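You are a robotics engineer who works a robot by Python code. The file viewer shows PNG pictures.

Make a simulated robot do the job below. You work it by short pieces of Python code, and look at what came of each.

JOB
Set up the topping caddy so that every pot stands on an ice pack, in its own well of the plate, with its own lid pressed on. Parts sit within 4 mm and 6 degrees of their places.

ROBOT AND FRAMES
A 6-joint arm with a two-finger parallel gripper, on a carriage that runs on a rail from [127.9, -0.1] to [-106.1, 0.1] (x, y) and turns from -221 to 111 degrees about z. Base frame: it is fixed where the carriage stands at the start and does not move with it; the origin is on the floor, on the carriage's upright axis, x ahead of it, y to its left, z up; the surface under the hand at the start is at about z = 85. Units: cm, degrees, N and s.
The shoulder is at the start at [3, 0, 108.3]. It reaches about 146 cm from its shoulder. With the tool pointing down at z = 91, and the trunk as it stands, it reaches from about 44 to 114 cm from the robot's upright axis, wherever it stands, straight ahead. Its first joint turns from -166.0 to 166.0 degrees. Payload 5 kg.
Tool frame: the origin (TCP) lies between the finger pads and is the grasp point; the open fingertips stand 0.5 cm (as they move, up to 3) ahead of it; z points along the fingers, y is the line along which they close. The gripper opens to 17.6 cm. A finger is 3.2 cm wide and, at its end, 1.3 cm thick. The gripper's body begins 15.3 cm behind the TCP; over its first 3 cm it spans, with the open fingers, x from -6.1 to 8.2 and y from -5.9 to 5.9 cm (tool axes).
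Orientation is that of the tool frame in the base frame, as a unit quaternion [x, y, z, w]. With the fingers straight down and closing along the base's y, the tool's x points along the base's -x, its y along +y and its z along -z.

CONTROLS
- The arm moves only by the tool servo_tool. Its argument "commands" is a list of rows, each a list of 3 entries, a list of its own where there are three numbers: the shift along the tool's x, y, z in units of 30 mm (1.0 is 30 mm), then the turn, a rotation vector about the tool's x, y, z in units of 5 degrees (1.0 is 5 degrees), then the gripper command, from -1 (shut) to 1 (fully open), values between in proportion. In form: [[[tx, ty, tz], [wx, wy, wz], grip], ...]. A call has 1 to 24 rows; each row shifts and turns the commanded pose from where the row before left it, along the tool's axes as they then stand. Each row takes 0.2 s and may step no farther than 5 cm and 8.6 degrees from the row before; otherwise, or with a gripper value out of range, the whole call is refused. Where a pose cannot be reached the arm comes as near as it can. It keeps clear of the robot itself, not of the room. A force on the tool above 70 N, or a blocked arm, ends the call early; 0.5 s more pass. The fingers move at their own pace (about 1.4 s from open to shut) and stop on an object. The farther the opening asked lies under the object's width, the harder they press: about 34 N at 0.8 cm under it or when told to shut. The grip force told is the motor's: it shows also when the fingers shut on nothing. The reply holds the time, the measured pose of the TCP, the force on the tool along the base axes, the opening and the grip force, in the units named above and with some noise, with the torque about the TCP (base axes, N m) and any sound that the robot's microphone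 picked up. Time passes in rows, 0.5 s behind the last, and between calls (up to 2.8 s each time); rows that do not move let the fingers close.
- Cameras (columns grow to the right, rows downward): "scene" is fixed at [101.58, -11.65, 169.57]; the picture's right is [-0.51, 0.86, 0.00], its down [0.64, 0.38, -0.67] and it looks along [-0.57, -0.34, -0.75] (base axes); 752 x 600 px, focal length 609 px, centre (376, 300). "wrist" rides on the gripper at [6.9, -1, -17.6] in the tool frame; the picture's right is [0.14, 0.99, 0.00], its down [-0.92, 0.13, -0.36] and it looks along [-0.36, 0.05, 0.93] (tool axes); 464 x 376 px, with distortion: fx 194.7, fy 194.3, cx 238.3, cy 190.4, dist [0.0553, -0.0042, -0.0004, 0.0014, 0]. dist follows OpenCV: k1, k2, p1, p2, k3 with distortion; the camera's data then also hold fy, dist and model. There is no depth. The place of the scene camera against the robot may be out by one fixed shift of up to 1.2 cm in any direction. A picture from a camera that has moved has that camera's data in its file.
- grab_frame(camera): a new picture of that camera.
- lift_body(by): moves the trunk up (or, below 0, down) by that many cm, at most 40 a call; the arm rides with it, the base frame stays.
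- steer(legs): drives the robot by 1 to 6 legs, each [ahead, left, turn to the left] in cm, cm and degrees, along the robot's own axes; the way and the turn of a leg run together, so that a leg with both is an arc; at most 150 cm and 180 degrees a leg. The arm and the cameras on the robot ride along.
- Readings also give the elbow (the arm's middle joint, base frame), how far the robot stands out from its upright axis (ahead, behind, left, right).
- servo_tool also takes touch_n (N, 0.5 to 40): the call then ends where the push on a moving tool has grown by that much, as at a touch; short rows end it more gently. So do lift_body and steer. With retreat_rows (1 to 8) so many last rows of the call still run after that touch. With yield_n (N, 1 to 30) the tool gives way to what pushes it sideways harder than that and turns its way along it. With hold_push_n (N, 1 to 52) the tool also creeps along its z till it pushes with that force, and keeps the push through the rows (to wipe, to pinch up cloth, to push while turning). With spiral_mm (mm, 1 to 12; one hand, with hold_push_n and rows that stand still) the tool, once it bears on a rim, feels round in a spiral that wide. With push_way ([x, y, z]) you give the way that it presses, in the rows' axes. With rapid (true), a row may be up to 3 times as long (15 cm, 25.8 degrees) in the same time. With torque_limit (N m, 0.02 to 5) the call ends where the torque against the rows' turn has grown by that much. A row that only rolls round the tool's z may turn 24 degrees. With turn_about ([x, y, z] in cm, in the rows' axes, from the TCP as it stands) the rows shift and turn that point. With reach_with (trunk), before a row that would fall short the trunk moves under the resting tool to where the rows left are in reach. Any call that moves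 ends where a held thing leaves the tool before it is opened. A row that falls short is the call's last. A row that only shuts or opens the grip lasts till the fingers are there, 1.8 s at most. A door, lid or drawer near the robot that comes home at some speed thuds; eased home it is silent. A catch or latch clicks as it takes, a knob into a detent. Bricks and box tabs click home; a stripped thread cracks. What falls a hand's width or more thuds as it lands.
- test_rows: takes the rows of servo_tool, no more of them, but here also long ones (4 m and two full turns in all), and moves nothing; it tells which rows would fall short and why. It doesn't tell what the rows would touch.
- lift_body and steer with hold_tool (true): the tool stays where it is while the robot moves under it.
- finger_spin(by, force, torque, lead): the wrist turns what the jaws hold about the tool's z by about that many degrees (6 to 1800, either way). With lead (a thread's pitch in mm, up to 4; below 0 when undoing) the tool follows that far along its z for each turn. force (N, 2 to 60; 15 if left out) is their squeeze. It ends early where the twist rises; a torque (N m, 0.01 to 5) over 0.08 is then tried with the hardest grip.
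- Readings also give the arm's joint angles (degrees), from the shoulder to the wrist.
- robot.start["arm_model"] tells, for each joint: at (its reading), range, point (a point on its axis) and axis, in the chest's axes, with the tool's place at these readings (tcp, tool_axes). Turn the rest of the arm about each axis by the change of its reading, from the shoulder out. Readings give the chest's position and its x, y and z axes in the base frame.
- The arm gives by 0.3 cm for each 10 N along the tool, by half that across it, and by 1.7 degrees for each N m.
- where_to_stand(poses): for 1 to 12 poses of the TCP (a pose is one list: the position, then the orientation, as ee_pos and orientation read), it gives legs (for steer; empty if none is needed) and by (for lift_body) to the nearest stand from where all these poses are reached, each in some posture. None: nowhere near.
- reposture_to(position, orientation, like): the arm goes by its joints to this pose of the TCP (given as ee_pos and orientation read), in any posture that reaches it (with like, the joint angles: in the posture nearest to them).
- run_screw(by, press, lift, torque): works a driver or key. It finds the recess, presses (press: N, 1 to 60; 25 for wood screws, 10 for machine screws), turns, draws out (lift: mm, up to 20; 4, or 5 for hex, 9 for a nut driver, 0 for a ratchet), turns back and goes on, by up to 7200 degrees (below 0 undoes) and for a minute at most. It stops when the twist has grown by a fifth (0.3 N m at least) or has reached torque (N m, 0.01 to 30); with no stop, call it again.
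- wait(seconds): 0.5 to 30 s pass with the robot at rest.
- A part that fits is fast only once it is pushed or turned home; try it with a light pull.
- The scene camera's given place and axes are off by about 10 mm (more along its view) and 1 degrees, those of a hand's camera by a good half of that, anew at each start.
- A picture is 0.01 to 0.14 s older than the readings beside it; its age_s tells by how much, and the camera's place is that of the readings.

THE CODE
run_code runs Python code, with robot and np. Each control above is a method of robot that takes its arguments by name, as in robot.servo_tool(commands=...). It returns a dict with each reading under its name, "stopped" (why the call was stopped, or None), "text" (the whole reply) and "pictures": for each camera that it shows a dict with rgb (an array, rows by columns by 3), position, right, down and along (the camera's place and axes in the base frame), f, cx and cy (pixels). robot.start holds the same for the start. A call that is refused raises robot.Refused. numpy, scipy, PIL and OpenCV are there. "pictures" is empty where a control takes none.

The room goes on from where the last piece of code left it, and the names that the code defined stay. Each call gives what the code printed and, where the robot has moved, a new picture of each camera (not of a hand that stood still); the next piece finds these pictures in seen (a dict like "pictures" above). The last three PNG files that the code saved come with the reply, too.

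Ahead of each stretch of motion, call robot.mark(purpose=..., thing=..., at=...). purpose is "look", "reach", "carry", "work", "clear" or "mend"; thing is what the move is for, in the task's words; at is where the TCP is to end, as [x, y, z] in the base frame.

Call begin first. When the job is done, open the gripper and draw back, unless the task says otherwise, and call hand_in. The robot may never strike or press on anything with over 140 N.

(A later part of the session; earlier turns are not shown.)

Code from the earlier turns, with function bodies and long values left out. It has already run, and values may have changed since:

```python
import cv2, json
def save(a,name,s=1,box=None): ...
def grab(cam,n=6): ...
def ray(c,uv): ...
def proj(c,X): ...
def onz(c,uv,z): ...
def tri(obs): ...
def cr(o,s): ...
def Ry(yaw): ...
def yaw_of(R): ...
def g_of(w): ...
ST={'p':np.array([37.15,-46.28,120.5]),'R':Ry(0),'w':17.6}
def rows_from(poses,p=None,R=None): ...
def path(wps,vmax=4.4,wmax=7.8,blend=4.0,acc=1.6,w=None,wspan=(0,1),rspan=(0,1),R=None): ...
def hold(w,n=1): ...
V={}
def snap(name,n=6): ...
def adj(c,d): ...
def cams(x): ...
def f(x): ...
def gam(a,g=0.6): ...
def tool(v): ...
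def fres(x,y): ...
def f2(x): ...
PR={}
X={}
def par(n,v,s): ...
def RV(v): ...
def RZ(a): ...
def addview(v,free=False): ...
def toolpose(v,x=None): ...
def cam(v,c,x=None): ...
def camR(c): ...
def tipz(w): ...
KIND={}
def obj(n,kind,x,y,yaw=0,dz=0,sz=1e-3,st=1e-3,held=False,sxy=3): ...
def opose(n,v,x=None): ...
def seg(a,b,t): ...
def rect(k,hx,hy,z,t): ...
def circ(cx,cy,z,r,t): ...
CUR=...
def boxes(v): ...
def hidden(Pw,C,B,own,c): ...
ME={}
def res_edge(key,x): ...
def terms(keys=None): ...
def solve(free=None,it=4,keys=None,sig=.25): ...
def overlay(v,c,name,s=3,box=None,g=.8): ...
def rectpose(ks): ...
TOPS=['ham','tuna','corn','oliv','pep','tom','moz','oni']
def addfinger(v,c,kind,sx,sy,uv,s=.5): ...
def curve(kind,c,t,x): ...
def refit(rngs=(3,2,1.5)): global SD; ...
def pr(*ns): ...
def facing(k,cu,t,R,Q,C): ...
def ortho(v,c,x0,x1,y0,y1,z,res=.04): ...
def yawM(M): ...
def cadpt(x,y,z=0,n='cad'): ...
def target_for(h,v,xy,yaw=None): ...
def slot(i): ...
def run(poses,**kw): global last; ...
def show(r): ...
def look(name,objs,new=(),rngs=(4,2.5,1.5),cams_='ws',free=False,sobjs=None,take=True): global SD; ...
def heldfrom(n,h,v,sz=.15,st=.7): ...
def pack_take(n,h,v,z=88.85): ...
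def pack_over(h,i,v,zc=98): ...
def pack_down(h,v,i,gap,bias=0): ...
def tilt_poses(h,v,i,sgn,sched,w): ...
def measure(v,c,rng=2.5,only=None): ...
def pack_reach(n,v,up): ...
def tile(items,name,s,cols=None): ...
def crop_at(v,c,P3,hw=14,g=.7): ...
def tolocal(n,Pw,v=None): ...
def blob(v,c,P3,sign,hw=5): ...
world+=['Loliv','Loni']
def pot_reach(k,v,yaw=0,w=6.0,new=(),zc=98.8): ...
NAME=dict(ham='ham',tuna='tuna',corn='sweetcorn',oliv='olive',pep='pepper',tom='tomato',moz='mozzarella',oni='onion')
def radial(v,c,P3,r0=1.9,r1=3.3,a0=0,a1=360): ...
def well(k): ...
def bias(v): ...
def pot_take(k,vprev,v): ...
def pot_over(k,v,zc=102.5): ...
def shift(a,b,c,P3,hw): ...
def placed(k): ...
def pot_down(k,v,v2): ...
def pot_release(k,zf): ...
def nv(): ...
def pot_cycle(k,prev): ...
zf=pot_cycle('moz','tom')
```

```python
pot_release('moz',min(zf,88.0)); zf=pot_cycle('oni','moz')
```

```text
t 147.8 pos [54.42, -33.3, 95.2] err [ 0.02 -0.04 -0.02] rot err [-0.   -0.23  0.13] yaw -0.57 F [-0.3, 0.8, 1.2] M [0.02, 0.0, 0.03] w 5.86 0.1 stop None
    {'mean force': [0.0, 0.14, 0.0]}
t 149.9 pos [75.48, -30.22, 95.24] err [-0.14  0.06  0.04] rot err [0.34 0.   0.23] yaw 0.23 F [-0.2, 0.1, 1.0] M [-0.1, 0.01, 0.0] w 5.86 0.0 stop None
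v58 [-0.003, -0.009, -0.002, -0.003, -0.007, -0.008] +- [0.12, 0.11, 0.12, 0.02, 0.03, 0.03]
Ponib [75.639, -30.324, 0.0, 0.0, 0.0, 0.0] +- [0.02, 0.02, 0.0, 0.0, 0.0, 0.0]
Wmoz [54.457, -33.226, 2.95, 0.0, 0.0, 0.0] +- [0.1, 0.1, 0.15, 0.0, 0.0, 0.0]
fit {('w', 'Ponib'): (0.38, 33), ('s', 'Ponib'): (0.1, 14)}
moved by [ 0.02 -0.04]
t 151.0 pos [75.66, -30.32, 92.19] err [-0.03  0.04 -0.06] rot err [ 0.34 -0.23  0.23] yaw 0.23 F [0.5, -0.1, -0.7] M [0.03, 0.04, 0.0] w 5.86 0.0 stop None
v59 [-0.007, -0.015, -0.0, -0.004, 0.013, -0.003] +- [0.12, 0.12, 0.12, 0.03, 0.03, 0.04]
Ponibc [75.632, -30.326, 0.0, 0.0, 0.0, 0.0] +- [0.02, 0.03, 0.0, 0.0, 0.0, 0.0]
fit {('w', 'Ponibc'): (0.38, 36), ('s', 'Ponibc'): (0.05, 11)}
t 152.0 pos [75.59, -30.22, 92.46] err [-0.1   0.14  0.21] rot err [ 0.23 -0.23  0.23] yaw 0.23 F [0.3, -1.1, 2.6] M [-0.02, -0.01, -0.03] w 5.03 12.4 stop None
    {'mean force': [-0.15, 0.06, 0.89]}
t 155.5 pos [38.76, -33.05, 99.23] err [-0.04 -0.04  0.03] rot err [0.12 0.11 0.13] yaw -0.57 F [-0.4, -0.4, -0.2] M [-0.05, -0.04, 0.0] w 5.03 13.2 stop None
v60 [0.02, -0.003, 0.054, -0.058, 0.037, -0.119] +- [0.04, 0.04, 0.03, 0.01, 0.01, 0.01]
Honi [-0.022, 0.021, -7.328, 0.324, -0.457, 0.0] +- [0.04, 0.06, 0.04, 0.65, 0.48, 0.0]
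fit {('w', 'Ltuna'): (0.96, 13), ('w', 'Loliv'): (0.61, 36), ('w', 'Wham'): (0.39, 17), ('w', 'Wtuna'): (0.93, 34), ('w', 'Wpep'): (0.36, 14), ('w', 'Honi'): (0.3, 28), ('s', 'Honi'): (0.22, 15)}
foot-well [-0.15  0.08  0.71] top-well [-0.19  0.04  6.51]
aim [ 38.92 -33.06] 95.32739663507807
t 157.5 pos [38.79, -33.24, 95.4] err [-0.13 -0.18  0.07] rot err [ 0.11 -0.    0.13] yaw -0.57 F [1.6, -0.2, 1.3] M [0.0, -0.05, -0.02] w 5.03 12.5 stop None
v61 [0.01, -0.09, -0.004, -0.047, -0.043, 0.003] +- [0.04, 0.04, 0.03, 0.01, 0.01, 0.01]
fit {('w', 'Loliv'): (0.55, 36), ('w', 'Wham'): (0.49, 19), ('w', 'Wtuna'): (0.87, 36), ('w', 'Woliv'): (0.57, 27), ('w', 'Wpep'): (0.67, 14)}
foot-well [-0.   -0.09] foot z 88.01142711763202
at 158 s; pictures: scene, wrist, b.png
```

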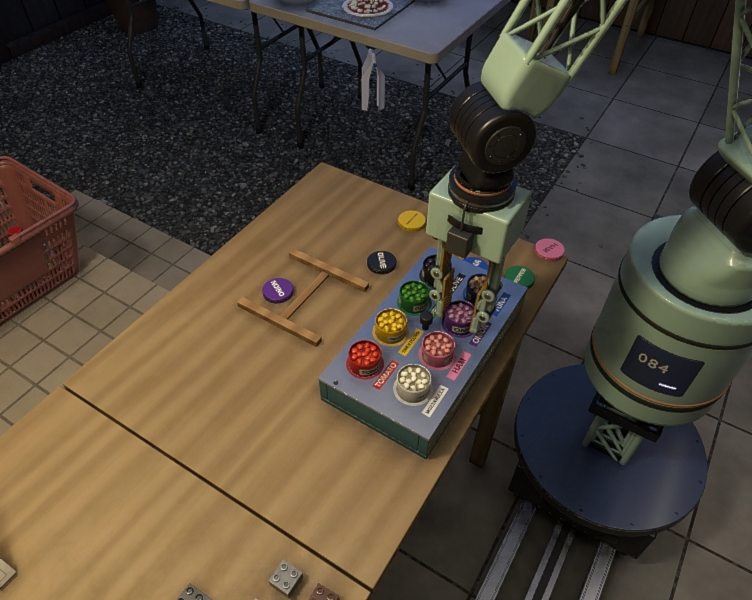

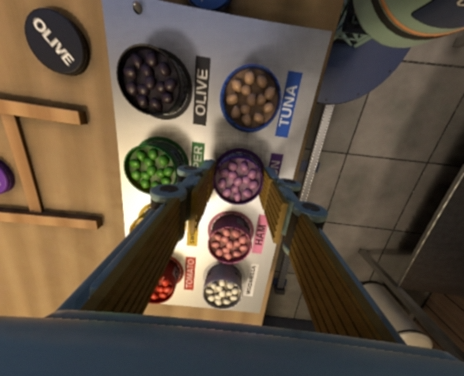

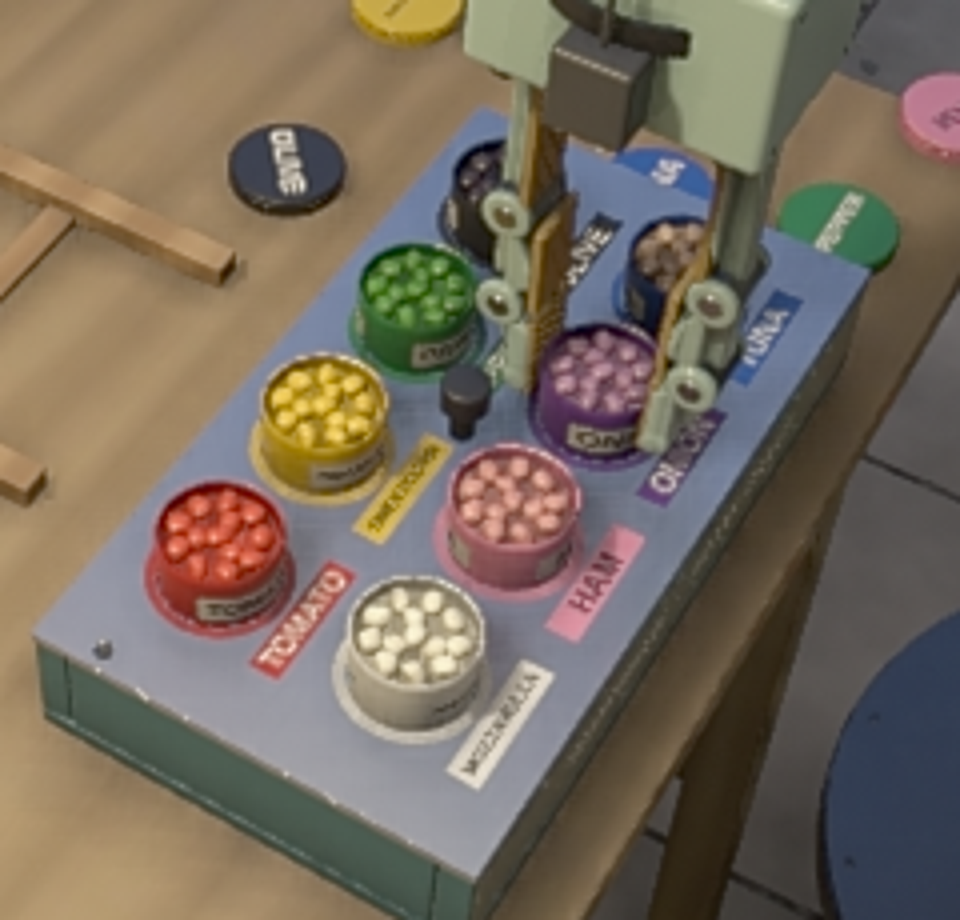

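```python
# rims of seated pots get their own radius
par('Drim',[2.6,5.8,2.2],[.2,.001,.001]); CUR['rim']=[('c',)]
_facing=facing
def facing(k,cu,t,R,Q,C): return _facing('pot' if k=='rim' else k,cu,t,R,Q,C)
_boxes=boxes
def boxes(v):
    B=_boxes(v)
    for n in V[v]['objs']:
        if KIND[n]=='rim':
            q,M=opose(n,v); B.append((n,q,M,[-2.75,-2.75,0],[2.75,2.75,5.8],'cyl'))
    return B
Wn=['W'+k for k in TOPS if k!='oni']
for n in Wn: KIND[n]='rim'
for k in list(ME):
    if k[2] in Wn: del ME[k]
vs=[str(i) for i in (36,37,40,41,44,45,48,49,52,53,56,57,60,61)]
for rg in(2,1.5):
    for v in vs: measure(v,'w',rg,[n for n in V[v]['objs'] if n in Wn+['Loliv','Loni']])
    for v in('50','58','61'): measure(v,'s',rg,[n for n in V[v]['objs'] if n in Wn+['Loliv','Loni']])
    SD.update(solve(Wn+['Drim','Loliv','Loni','plc']+['v'+v for v in vs],it=2))
pr('Drim','plc','Loliv','Loni')
for n in Wn: print(n,X[n][:2]-well(n[1:])[:2],X[n][2].round(2),SD[n][:3])
im=gam(np.clip(ortho('49','w',30,56,-76,-50,86.05,.025),0,255),.8).copy()
im2=gam(np.clip(ortho('61','s',30,56,-76,-50,86.05,.025),0,255),.8).copy()
for I in(im,im2):
    for x in range(30,57,2): cv2.line(I,(int((x-30)*40),0),(int((x-30)*40),14),(255,255,0),1); cv2.putText(I,str(x),(int((x-30)*40)+2,26),0,.45,(255,255,0))
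    for y in range(-76,-49,2): cv2.line(I,(0,int((-50-y)*40)),(14,int((-50-y)*40)),(255,255,0),1); cv2.putText(I,str(y),(16,int((-50-y)*40)+4),0,.45,(255,255,0))
    cv2.circle(I,(int((X['Loni'][0]-30)*40),int((-50-X['Loni'][1])*40)),int(2.92*40),(255,255,0),1)
tile([im],'a.png',1); tile([im2],'b.png',1)
```

```text
Drim [2.582, 5.8, 2.2] +- [0.0, 0.0, 0.0]
plc [42.69, -36.684, 6.031, -0.047, -0.087, -0.722] +- [0.0, 0.0, 0.0, 0.03, 0.02, 0.01]
Loliv [28.116, -54.808, -0.0, 0.0, 0.0, -0.0] +- [0.01, 0.01, 0.0, 0.0, 0.0, 0.0]
Loni [45.129, -67.547, -0.0, 0.0, 0.0, -0.0] +- [0.01, 0.01, 0.0, 0.0, 0.0, 0.0]
Wham [0.07 0.  ] 2.91 [0.01 0.01 0.02]
Wtuna [ 0.04 -0.04] 2.97 [0.01 0.01 0.02]
Wcorn [-0.01 -0.01] 2.94 [0.01 0.01 0.02]
Woliv [0.01 0.01] 2.98 [0.01 0.01 0.03]
Wpep [ 0.06 -0.1 ] 3.0 [0.02 0.02 0.03]
Wtom [ 0.05 -0.02] 2.96 [0.02 0.03 0.04]
Wmoz [-0.    0.02] 2.94 [0.03 0.02 0.03]
at 158 s; pictures: a.png, b.png
```

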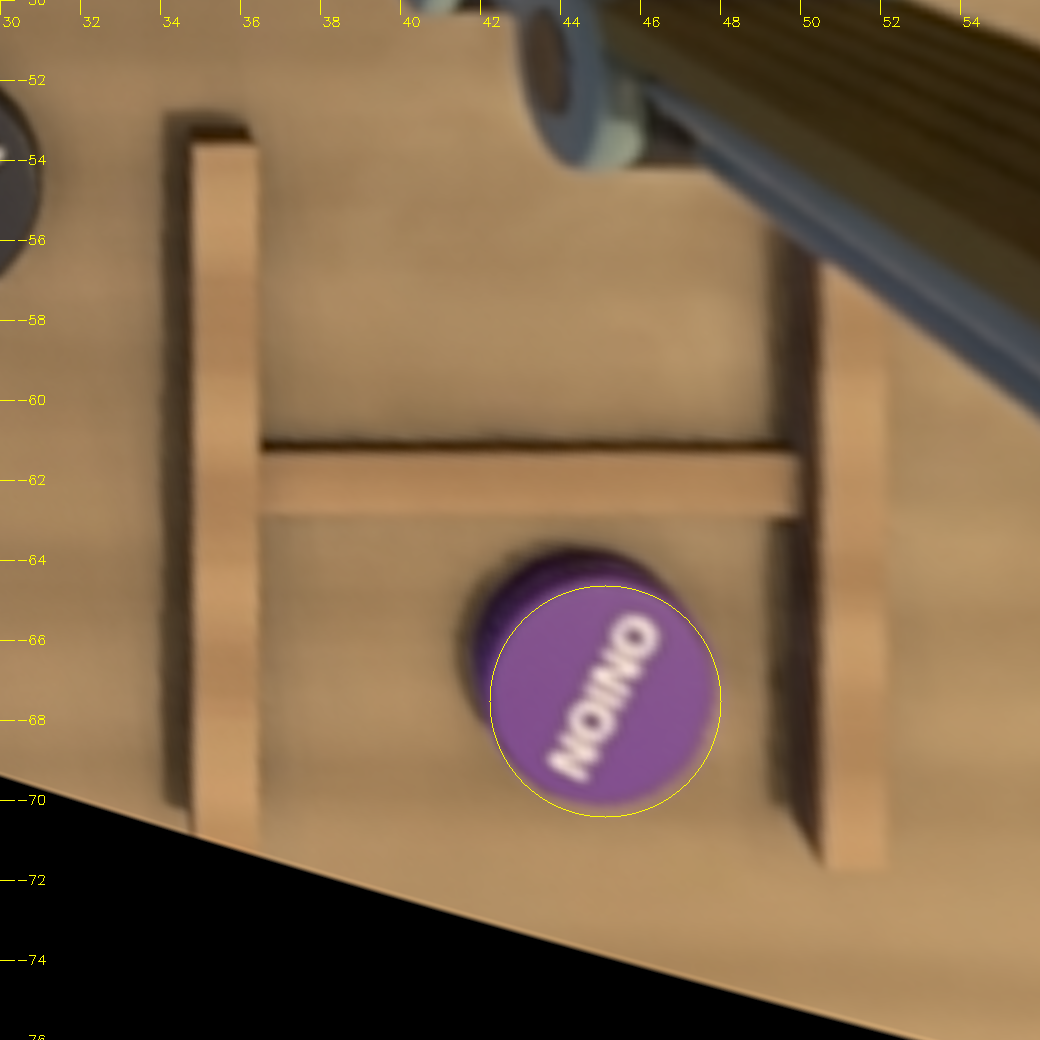

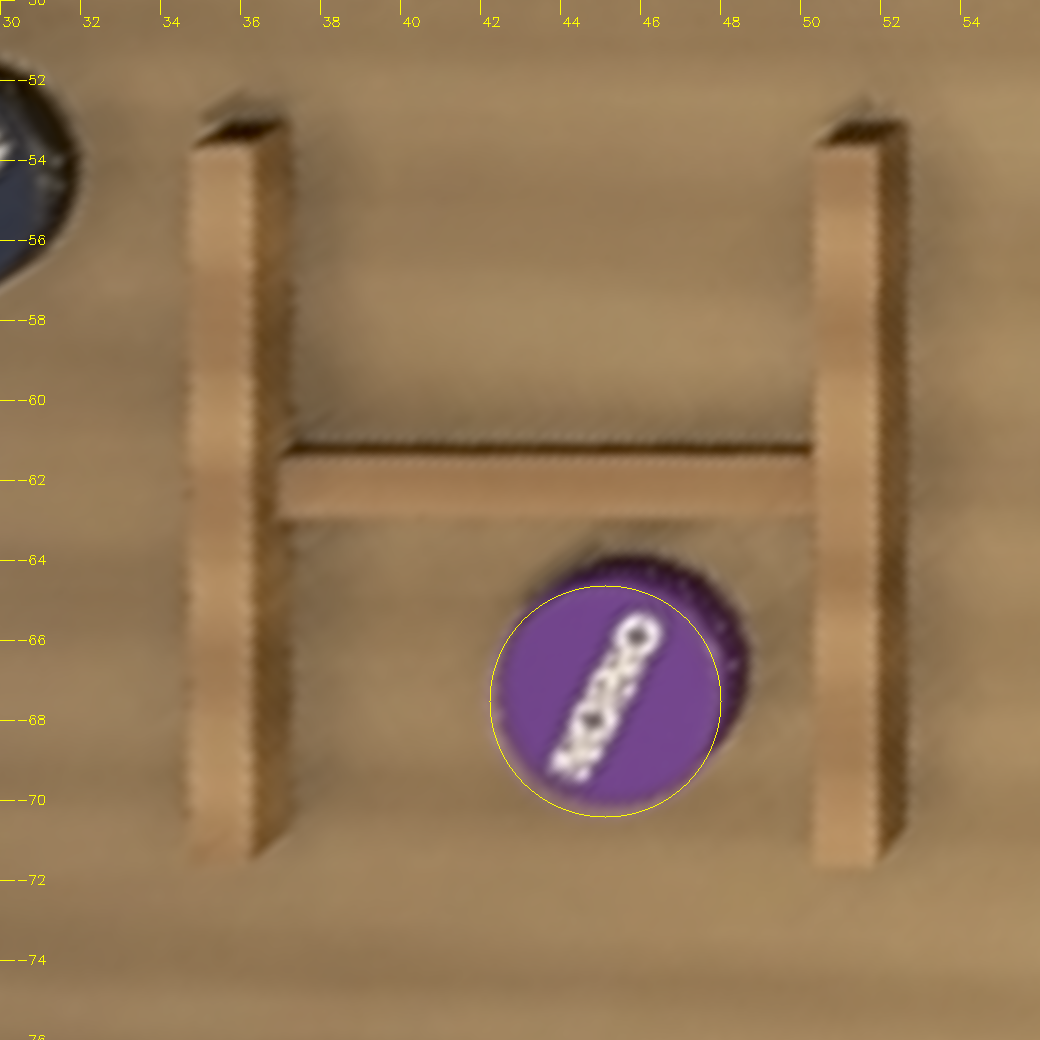

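```python
def placed(k):
    obj('W'+k,'rim',*well(k)[:2],dz=2.96,sz=.05,sxy=.08); world.append('W'+k)
pot_release('oni',min(zf,88.0))
def lid_reach(k,v,yaw=0,w=6.8,new=(),zc=99.3,off=(0,0),zh=90.4):
    n='L'+k; q=X[n].copy(); xy=q[:2]+off; robot.mark(purpose='reach',thing=NAME[k]+' lid',at=[*xy,88.1])
    ps=path([[*ST['p'][:2],zc],[*xy,zc],[*xy,zh]],R=Ry(yaw),rspan=(.12,.85),w=w,wspan=(.12,.5),blend=3.5)
    t=robot.test_rows(commands=rows_from(ps))['text']; assert t=='every row is in reach',t
    run(ps); world.remove(n); obj(n+'b','lid',q[0],q[1]); world.append(n+'b')
    look(v,world,[n+'b']+list(new)); print('moved by',X[n+'b'][:2]-q[:2],'bias',bias(v))
a=nv(); lid_reach('oni',a,yaw=90,w=6.6,new=['Woni'],off=(-.08,0))
overlay(a,'w','a.png',3); save(gam(V[a]['s']['rgb'],.7),'b.png',6,(210,200,380,360))
```

```text
t 158.2 pos [38.9, -33.29, 95.27] err [-0.02 -0.23 -0.06] rot err [ 0.23 -0.    0.01] yaw -0.69 F [-0.8, -0.6, 0.5] M [0.0, 0.0, -0.04] w 5.84 0.2 stop None
    {'mean force': [0.06, -0.03, 0.15]}
t 162.0 pos [45.18, -67.44, 90.37] err [ 0.13  0.11 -0.03] rot err [0.08 0.08 0.49] yaw 90.49 F [0.1, 0.8, 0.9] M [-0.01, -0.05, -0.02] w 6.49 0.1 stop None
v62 [-0.07, -0.156, 0.056, 0.018, -0.015, -0.061] +- [0.11, 0.08, 0.1, 0.03, 0.04, 0.04]
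Lonib [45.128, -67.443, 0.0, 0.0, 0.0, 0.0] +- [0.03, 0.04, 0.0, 0.0, 0.0, 0.0]
Woni [38.826, -33.106, 2.97, 0.0, 0.0, 0.0] +- [0.05, 0.04, 0.05, 0.0, 0.0, 0.0]
fit {('w', 'Lonib'): (0.55, 36), ('s', 'Woni'): (0.24, 13), ('s', 'Lonib'): (0.13, 12)}
moved by [-0.   0.1] bias [ 0.08  0.   -0.08]
at 162 s; pictures: scene, wrist, a.png, b.png
```

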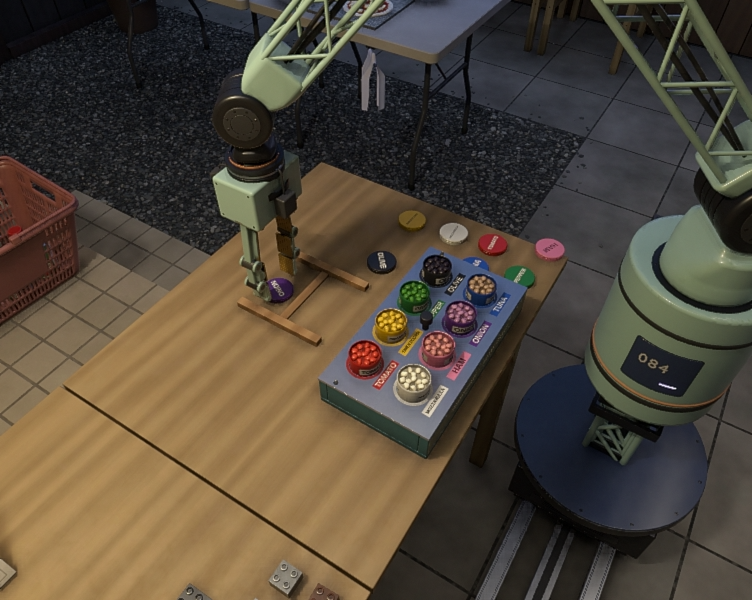

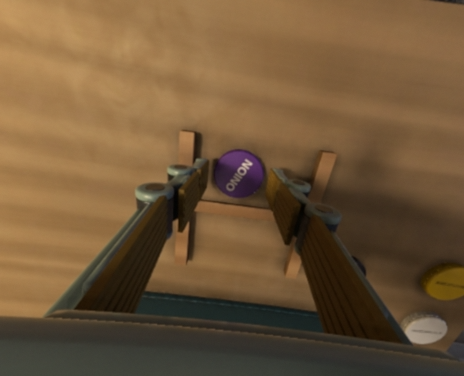

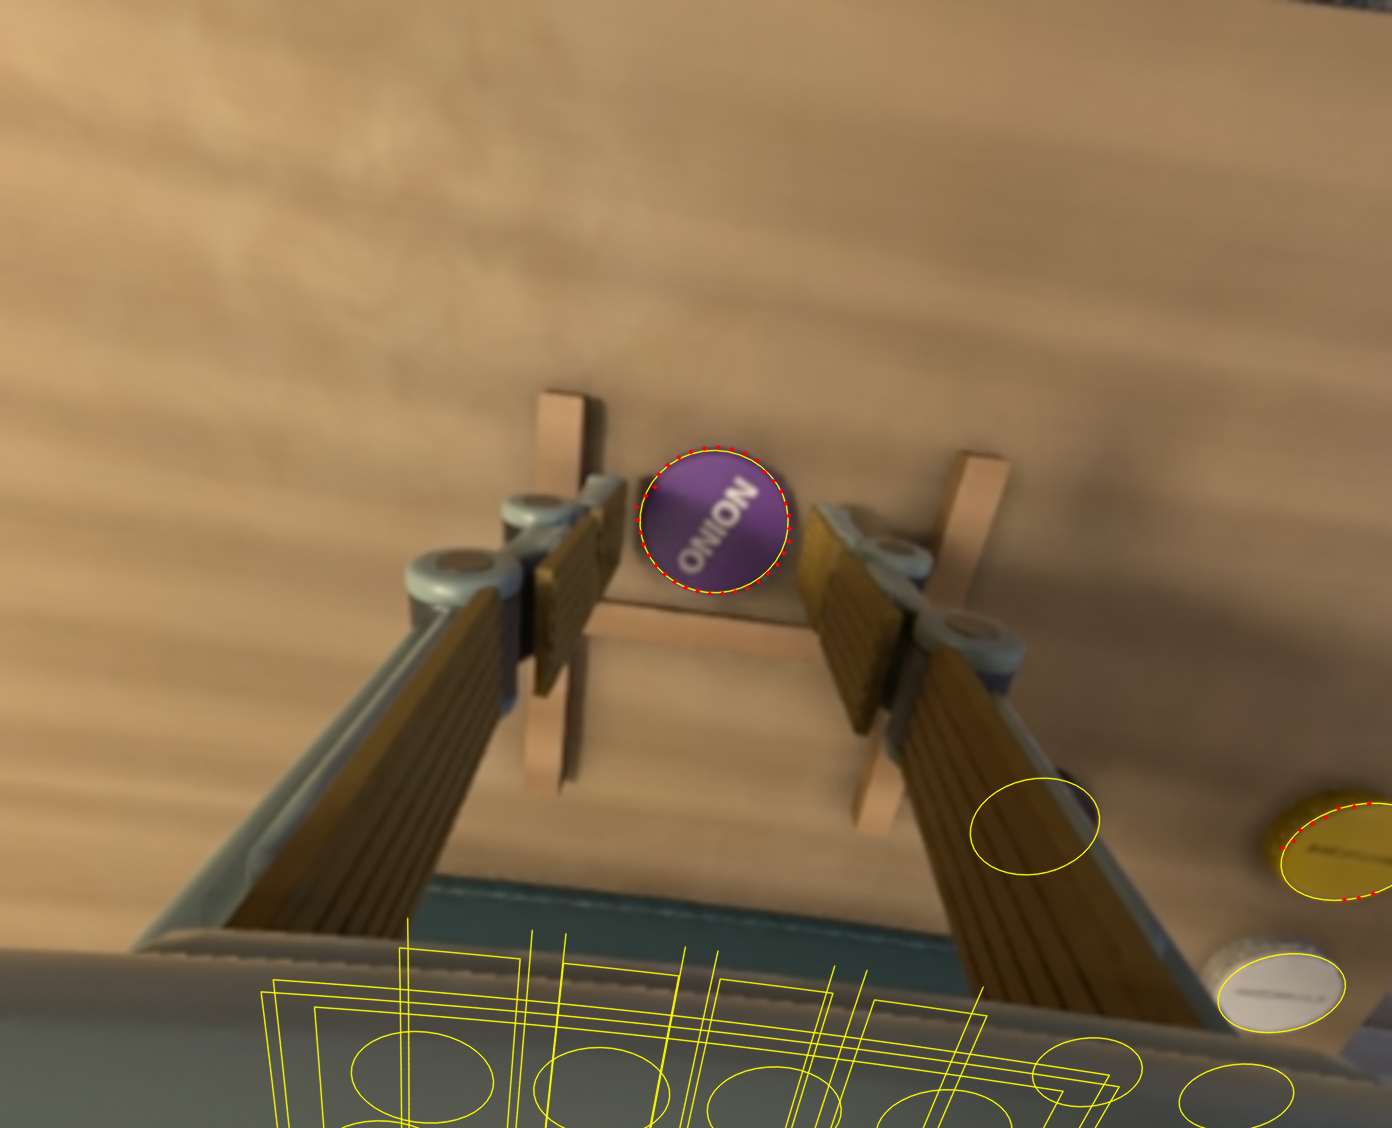

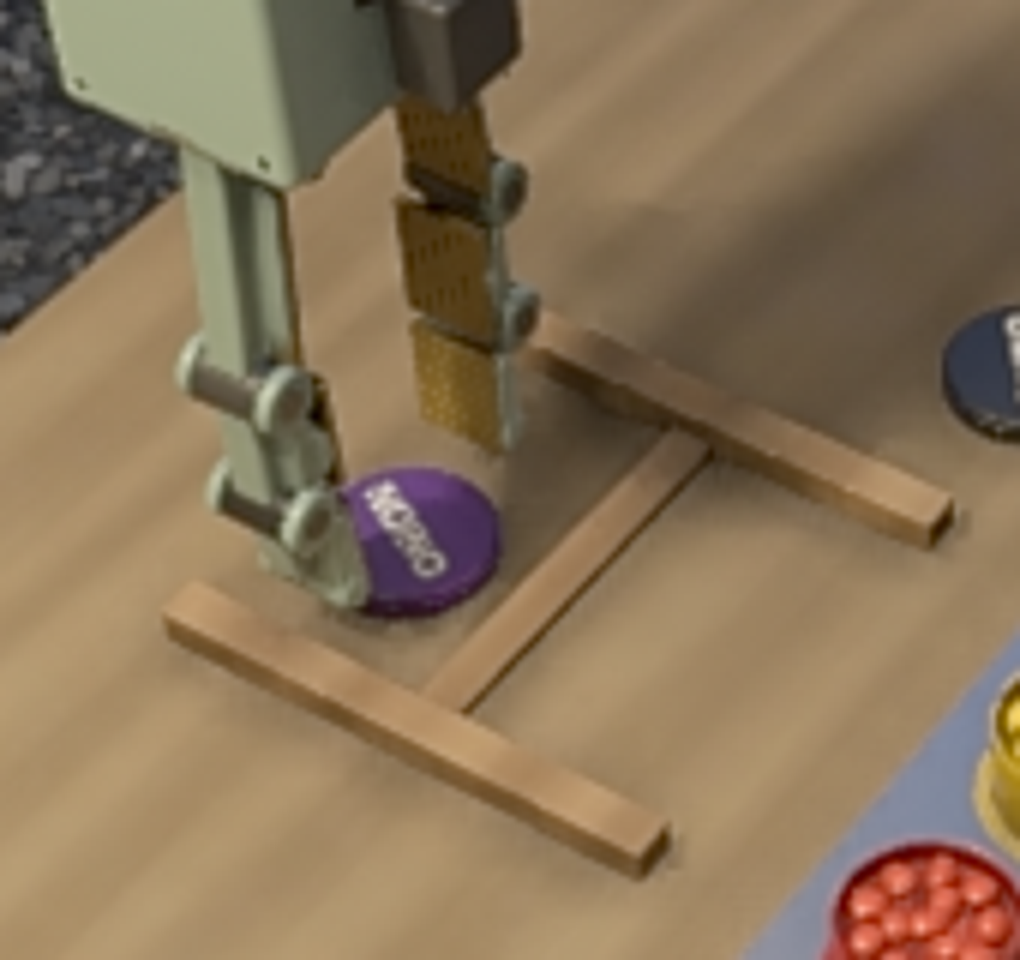

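```python
par('Dcap',[2.93,.95,2.98],[.1,.1,.1]); CUR['cap']=[('c',),('b',)]
_curve2=curve
def curve(kind,c,t,x):
    if kind=='cap':
        D=x['Dcap']; return circ(0,0,D[1],D[0],t) if c[0]=='c' else circ(0,0,0,D[2],t)
    return _curve2(kind,c,t,x)
_facing2=facing
def facing(k,cu,t,R,Q,C):
    if k!='cap': return _facing2(k,cu,t,R,Q,C)
    nn=np.c_[np.cos(2*np.pi*t),np.sin(2*np.pi*t),np.zeros(len(t))]@R.T; d=C-Q; d/=np.linalg.norm(d,axis=1,keepdims=True); s=(nn*d).sum(1)
    return s<0 if cu[0]=='c' else s>0.02
_boxes2=boxes
def boxes(v):
    B=_boxes2(v)
    for n in V[v]['objs']:
        if KIND[n]=='cap':
            q,M=opose(n,v); B.append((n,q,M,[-3.15,-3.15,0],[3.15,3.15,.95],'cyl'))
    return B
b=bias(a); xy=np.array([45.09,-67.5])-b[:2]
r=run([(np.array([*xy,z]),ST['R'],ST['w']) for z in(89.9,89.2,88.6,88.3,88.15)],touch_n=5)
world.remove('Lonib'); obj('Conic','cap',45.13,-67.5,dz=-.12)
v=nv(); look(v,world+['Conic'],['Conic'],rngs=(2,1.5,1.2))
if not r['stopped']: r=run(hold(4.8,2))
overlay(v,'w','a.png',8,(180,120,300,230))
```

```text
t 163.6 pos [45.14, -67.53, 88.01] err [ 0.13 -0.03 -0.14] rot err [0.08 0.08 0.32] yaw 90.32 F [-0.3, 0.6, 1.1] M [0.01, 0.02, -0.02] w 6.49 0.0 stop None
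v63 [-0.041, -0.11, 0.007, 0.027, -0.037, 0.001] +- [0.12, 0.09, 0.11, 0.04, 0.04, 0.04]
Conic [45.066, -67.411, -0.12, 0.0, -0.0, -0.0] +- [0.04, 0.04, 0.0, 0.0, 0.0, 0.0]
fit {('w', 'Lcorn'): (0.39, 3), ('w', 'Conic'): (0.46, 32), ('s', 'Conic'): (0.46, 12)}
t 164.5 pos [45.13, -67.52, 88.01] err [ 0.12 -0.02 -0.14] rot err [0.08 0.08 0.32] yaw 90.32 F [0.0, -0.2, -0.3] M [-0.01, 0.01, -0.01] w 5.83 30.3 stop None
    {'mean force': [0.16, 0.02, 0.08]}
at 165 s; pictures: scene, wrist, a.png
```

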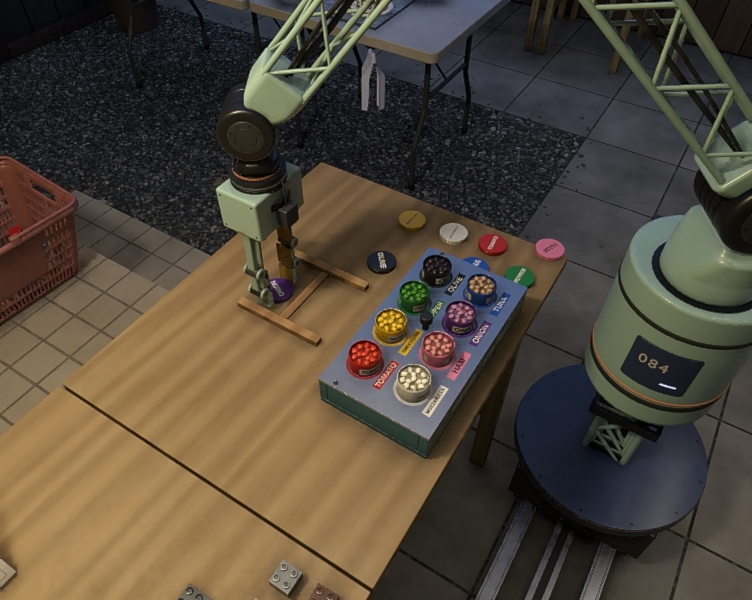

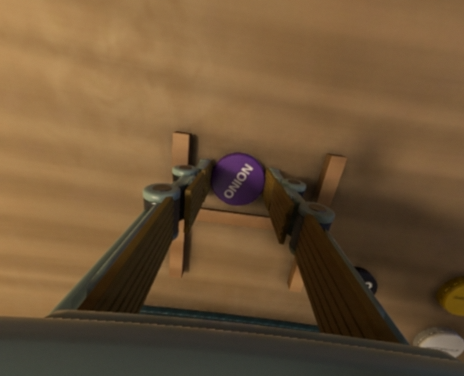

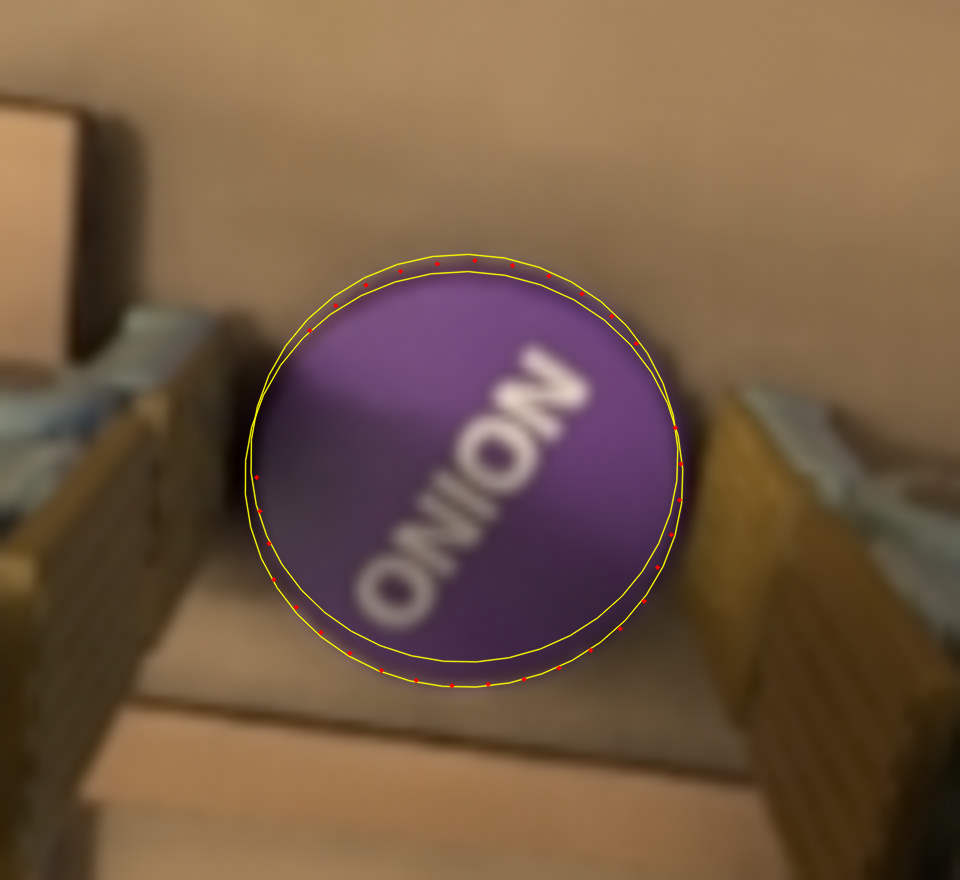

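```python
def lid_over(k,v,zc=99.8):
    h='HL'+k; c=opose('W'+k,None)[0]; yw=-.7; xy=c[:2]-(RZ(yw)@X[h][:3])[:2]-[.04,-.02]; zh=93.8+.9-X[h][2]
    robot.mark(purpose='carry',thing=NAME[k]+' lid',at=[*xy,zh-1.6])
    ps=path([[*ST['p'][:2],zc],[*xy,zc],[*xy,zh]],R=Ry(yw),rspan=(.12,.88),blend=3.0,vmax=4.2,acc=1.3)
    t=robot.test_rows(commands=rows_from(ps))['text']; assert t=='every row is in reach',t
    run(ps); look(v,world+[h],[h],rngs=(2,1.5,1.2)); p,R=opose(h,v); print('lid-pot',p[:2]-c[:2],'lid foot z',p[2])
par('Dcap',[2.9,.92,2.93],[.05,.1,.05])
heldfrom('Conic','HLoni',v,sz=.06,st=.5); X['HLoni'][1]=0; PR['HLoni'][0][1]=0; PR['HLoni'][1][1]=.05
c=nv(); lid_over('oni',c)
overlay(c,'w','a.png',8,(180,120,300,230)); overlay(c,'s','b.png',10,(420,270,510,350))
```

```text
t 168.4 pos [38.55, -33.17, 97.87] err [-0.09 -0.09 -0.07] rot err [ 0.34 -0.12  0.01] yaw -0.69 F [0.1, 0.5, 1.2] M [0.03, -0.02, 0.0] w 5.83 30.6 stop None
v64 [0.031, -0.143, -0.008, -0.052, -0.003, -0.081] +- [0.05, 0.05, 0.03, 0.01, 0.01, 0.01]
HLoni [0.117, 0.005, -3.157, 0.081, -0.185, 0.0] +- [0.02, 0.02, 0.03, 0.49, 0.46, 0.0]
fit {('w', 'Lpep'): (0.51, 5), ('w', 'Ltuna'): (1.06, 10), ('w', 'Wtuna'): (0.65, 26), ('w', 'Wmoz'): (0.39, 14), ('w', 'HLoni'): (0.29, 26), ('s', 'HLoni'): (0.16, 13)}
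lid-pot [-0.17  0.01] lid foot z 94.66212704643979
at 168 s; pictures: scene, wrist, a.png, b.png
```

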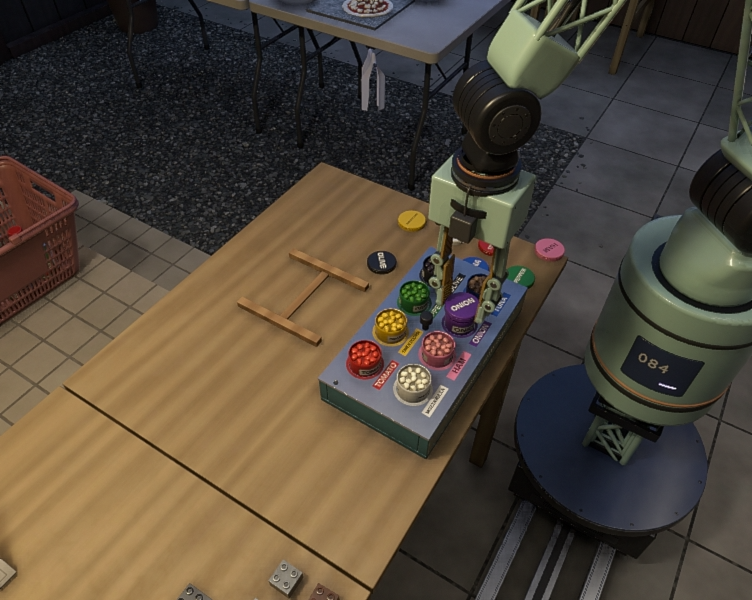

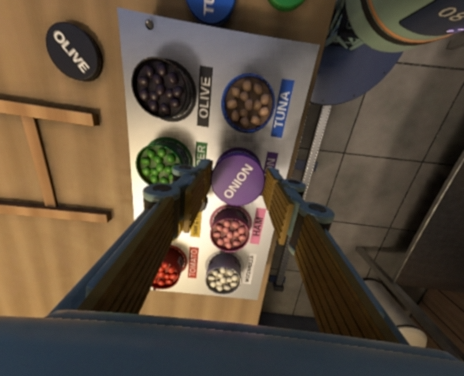

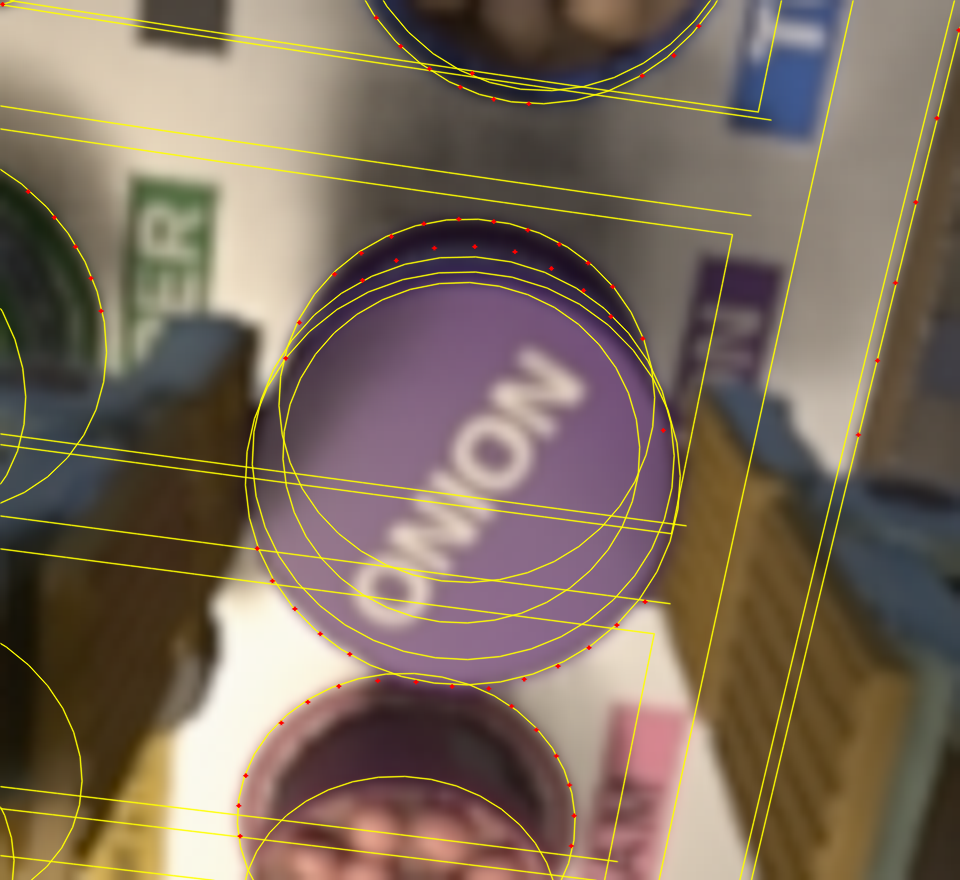

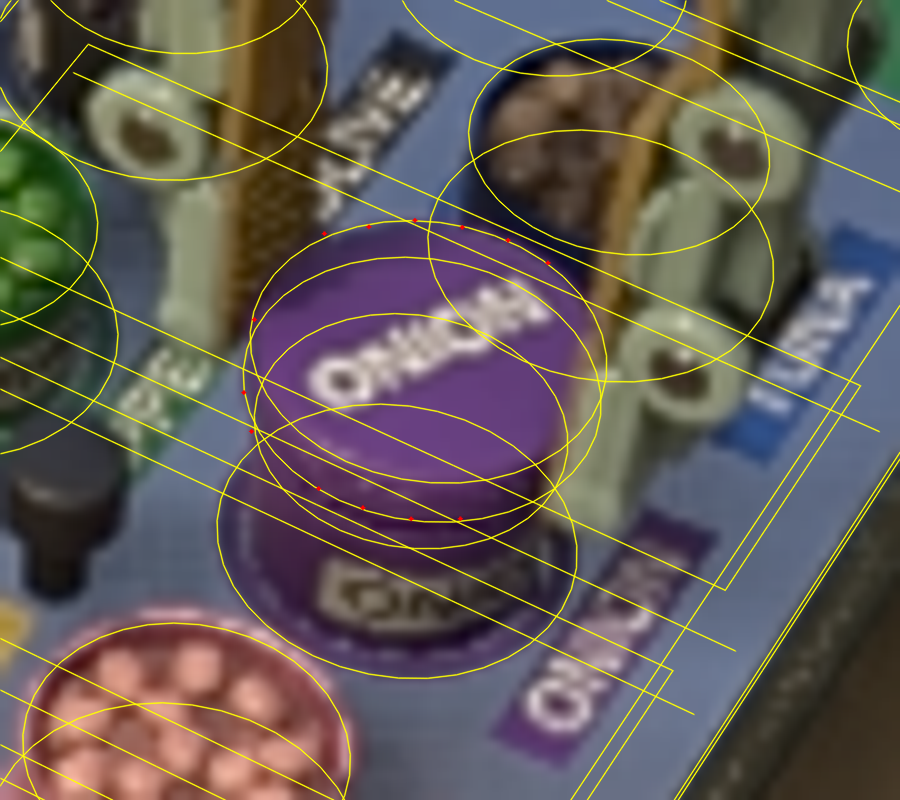

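```python
p,R=opose('HLoni',c); cw=opose('Woni',None)[0]; xy=ST['p'][:2]+(cw-p)[:2]; z0=ST['p'][2]-(p[2]-93.76); print(xy,z0)
robot.mark(purpose='work',thing='onion lid',at=[*xy,z0-.8])
r=run([(np.array([*xy,z0+d]),ST['R'],ST['w']) for d in(.6,.3,.1,-.05,-.2,-.35,-.5,-.65,-.8,-.95)],touch_n=5); print(r['text'])
d=nv(); look(d,world+['HLoni'],free=bool(r['stopped']),cams_='w',rngs=(2,1.5)); p,R=opose('HLoni',d); print('lid-pot',p[:2]-cw[:2],'lid foot z',p[2])
save(gam(V[d]['s']['rgb'],.6),'b.png',10,(420,270,510,350))
```

```text
[ 38.81 -33.09] 97.0343749962978
t 170.7 pos [38.69, -33.13, 96.63] err [-0.12 -0.04  0.  ] rot err [ 0.23 -0.23  0.13] yaw -0.57 F [-0.5, 1.5, 0.8] M [-0.04, -0.02, 0.0] w 5.83 31.0 stop stopped in row 9: the force on the tool changed by as much as was asked; the commanded pose now lies on the row's line, as far along as the tool got
    {'heard': 'snap'}
t: 170.7
ee_pos: [38.69, -33.13, 96.63]
orientation: [0.005, 1.0, 0.002, 0.002]
wrist_force: [-0.5, 1.5, 0.8]
moment: [-0.04, -0.02, 0.0]
grip_width: 5.83
grip_force: 31.0
joint angles: [43.0, 16.4, 0.0, 135.6, 0.5, 27.9, -42.9]
elbow: [19.61, -15.62, 169.39]
joints allow a turn about the tool's z of: [210.0, -130.0]
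trunk travel left (down, up): [-5.0, 30.0]
robot x, y, heading: [-0.22, 0.11, -0.4]
stands out: [151.0, 129.1, 32.9, 40.3]
chest position: [-0.04, 0.08, 108.25]
chest axes: [[1.0, 0.0, 0.0], [0.0, 1.0, 0.0], [0.0, 0.0, 1.0]]
heard: snap
stopped in row 9: the force on the tool changed by as much as was asked; the commanded pose now lies on the row's line, as far along as the tool got
v65 [-0.2, -0.077, -0.016, 0.027, 0.019, -0.042] +- [0.05, 0.05, 0.03, 0.01, 0.01, 0.01]
fit {('w', 'Ltuna'): (1.14, 6), ('w', 'Wtuna'): (0.57, 31)}
lid-pot [0.01 0.01] lid foot z 93.42493301025014
at 171 s; pictures: scene, wrist, b.png
```

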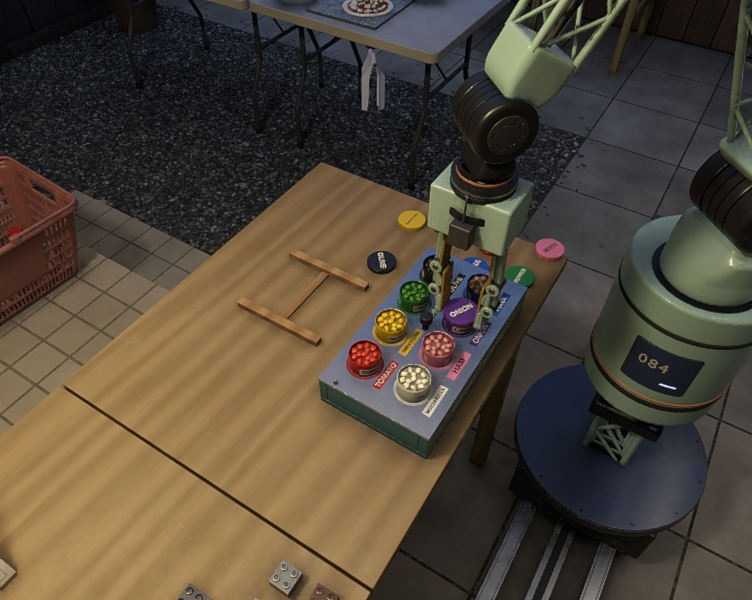

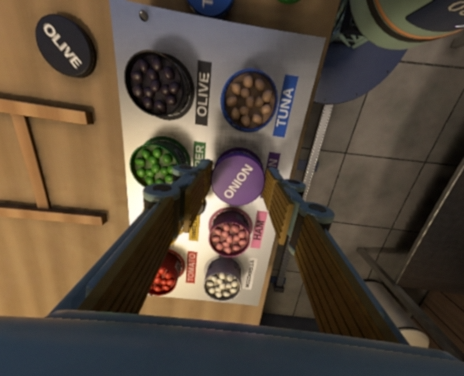

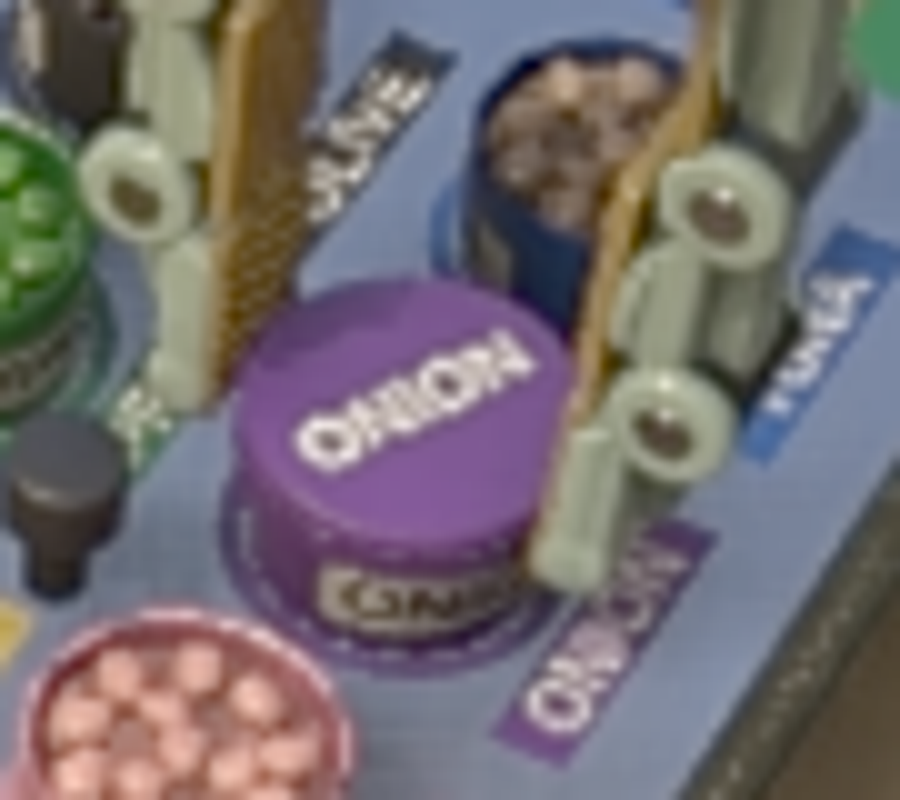

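```python
zc0=ST['p'][2]
r=run([(np.array([*xy,zc0-dd]),ST['R'],ST['w']) for dd in(.2,.4,.55,.65,.65,.65,.65)]); print(r.get('heard'))
e=nv(); snap(e)
obj('HLoni2','cap',*X['HLoni'][:2],dz=X['HLoni'][2],sz=.3,st=1,held=True,sxy=.03)
look(e,world+['HLoni2'],['HLoni2'],free=True,rngs=(2,1.5),take=False); p,R=opose('HLoni2',e); print('lid-pot',p[:2]-cw[:2],'lid foot z',p[2],'tool z',toolpose(e)[0][2],toolpose(d)[0][2])
top=cw+[0,0,6.4]
for cc,hw in(('w',14),('s',8)): print(cc,shift(d,e,cc,top,hw),'per cm down',proj(cam(d,cc),top-[0,0,1])-proj(cam(d,cc),top))
save(gam(V[e]['s']['rgb'],.6),'b.png',10,(420,270,510,350))
```

```text
t 172.1 pos [38.68, -33.17, 96.58] err [-0.13 -0.08  0.6 ] rot err [ 0.23 -0.12  0.13] yaw -0.57 F [-4.6, 1.4, 17.6] M [0.0, 0.08, 0.0] w 5.83 30.4 stop None
    {'mean force': [-4.36, 1.79, 17.68]}
None
v66 [-0.183, -0.106, 0.002, 0.034, 0.029, -0.036] +- [0.05, 0.05, 0.03, 0.01, 0.01, 0.01]
HLoni2 [0.105, 0.006, -3.139, 0.167, -0.028, 0.0] +- [0.01, 0.02, 0.03, 0.89, 0.76, 0.0]
fit {('w', 'Ltuna'): (1.22, 6), ('w', 'Wtuna'): (0.64, 30), ('w', 'Wmoz'): (0.42, 15), ('w', 'HLoni2'): (0.18, 27), ('s', 'HLoni2'): (0.16, 14)}
lid-pot [-0.01 -0.02] lid foot z 93.39847938295503 tool z 96.53658004284816 96.58158317046502
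w (array([ 0.04, -0.11], dtype=float32), 0.9958026336979205) per cm down [[ 0.05 -2.89]]
s (array([-0.18,  0.05], dtype=float32), 0.9841543653783027) per cm down [[-0.68  4.  ]]
at 172 s; pictures: scene, wrist, b.png
```

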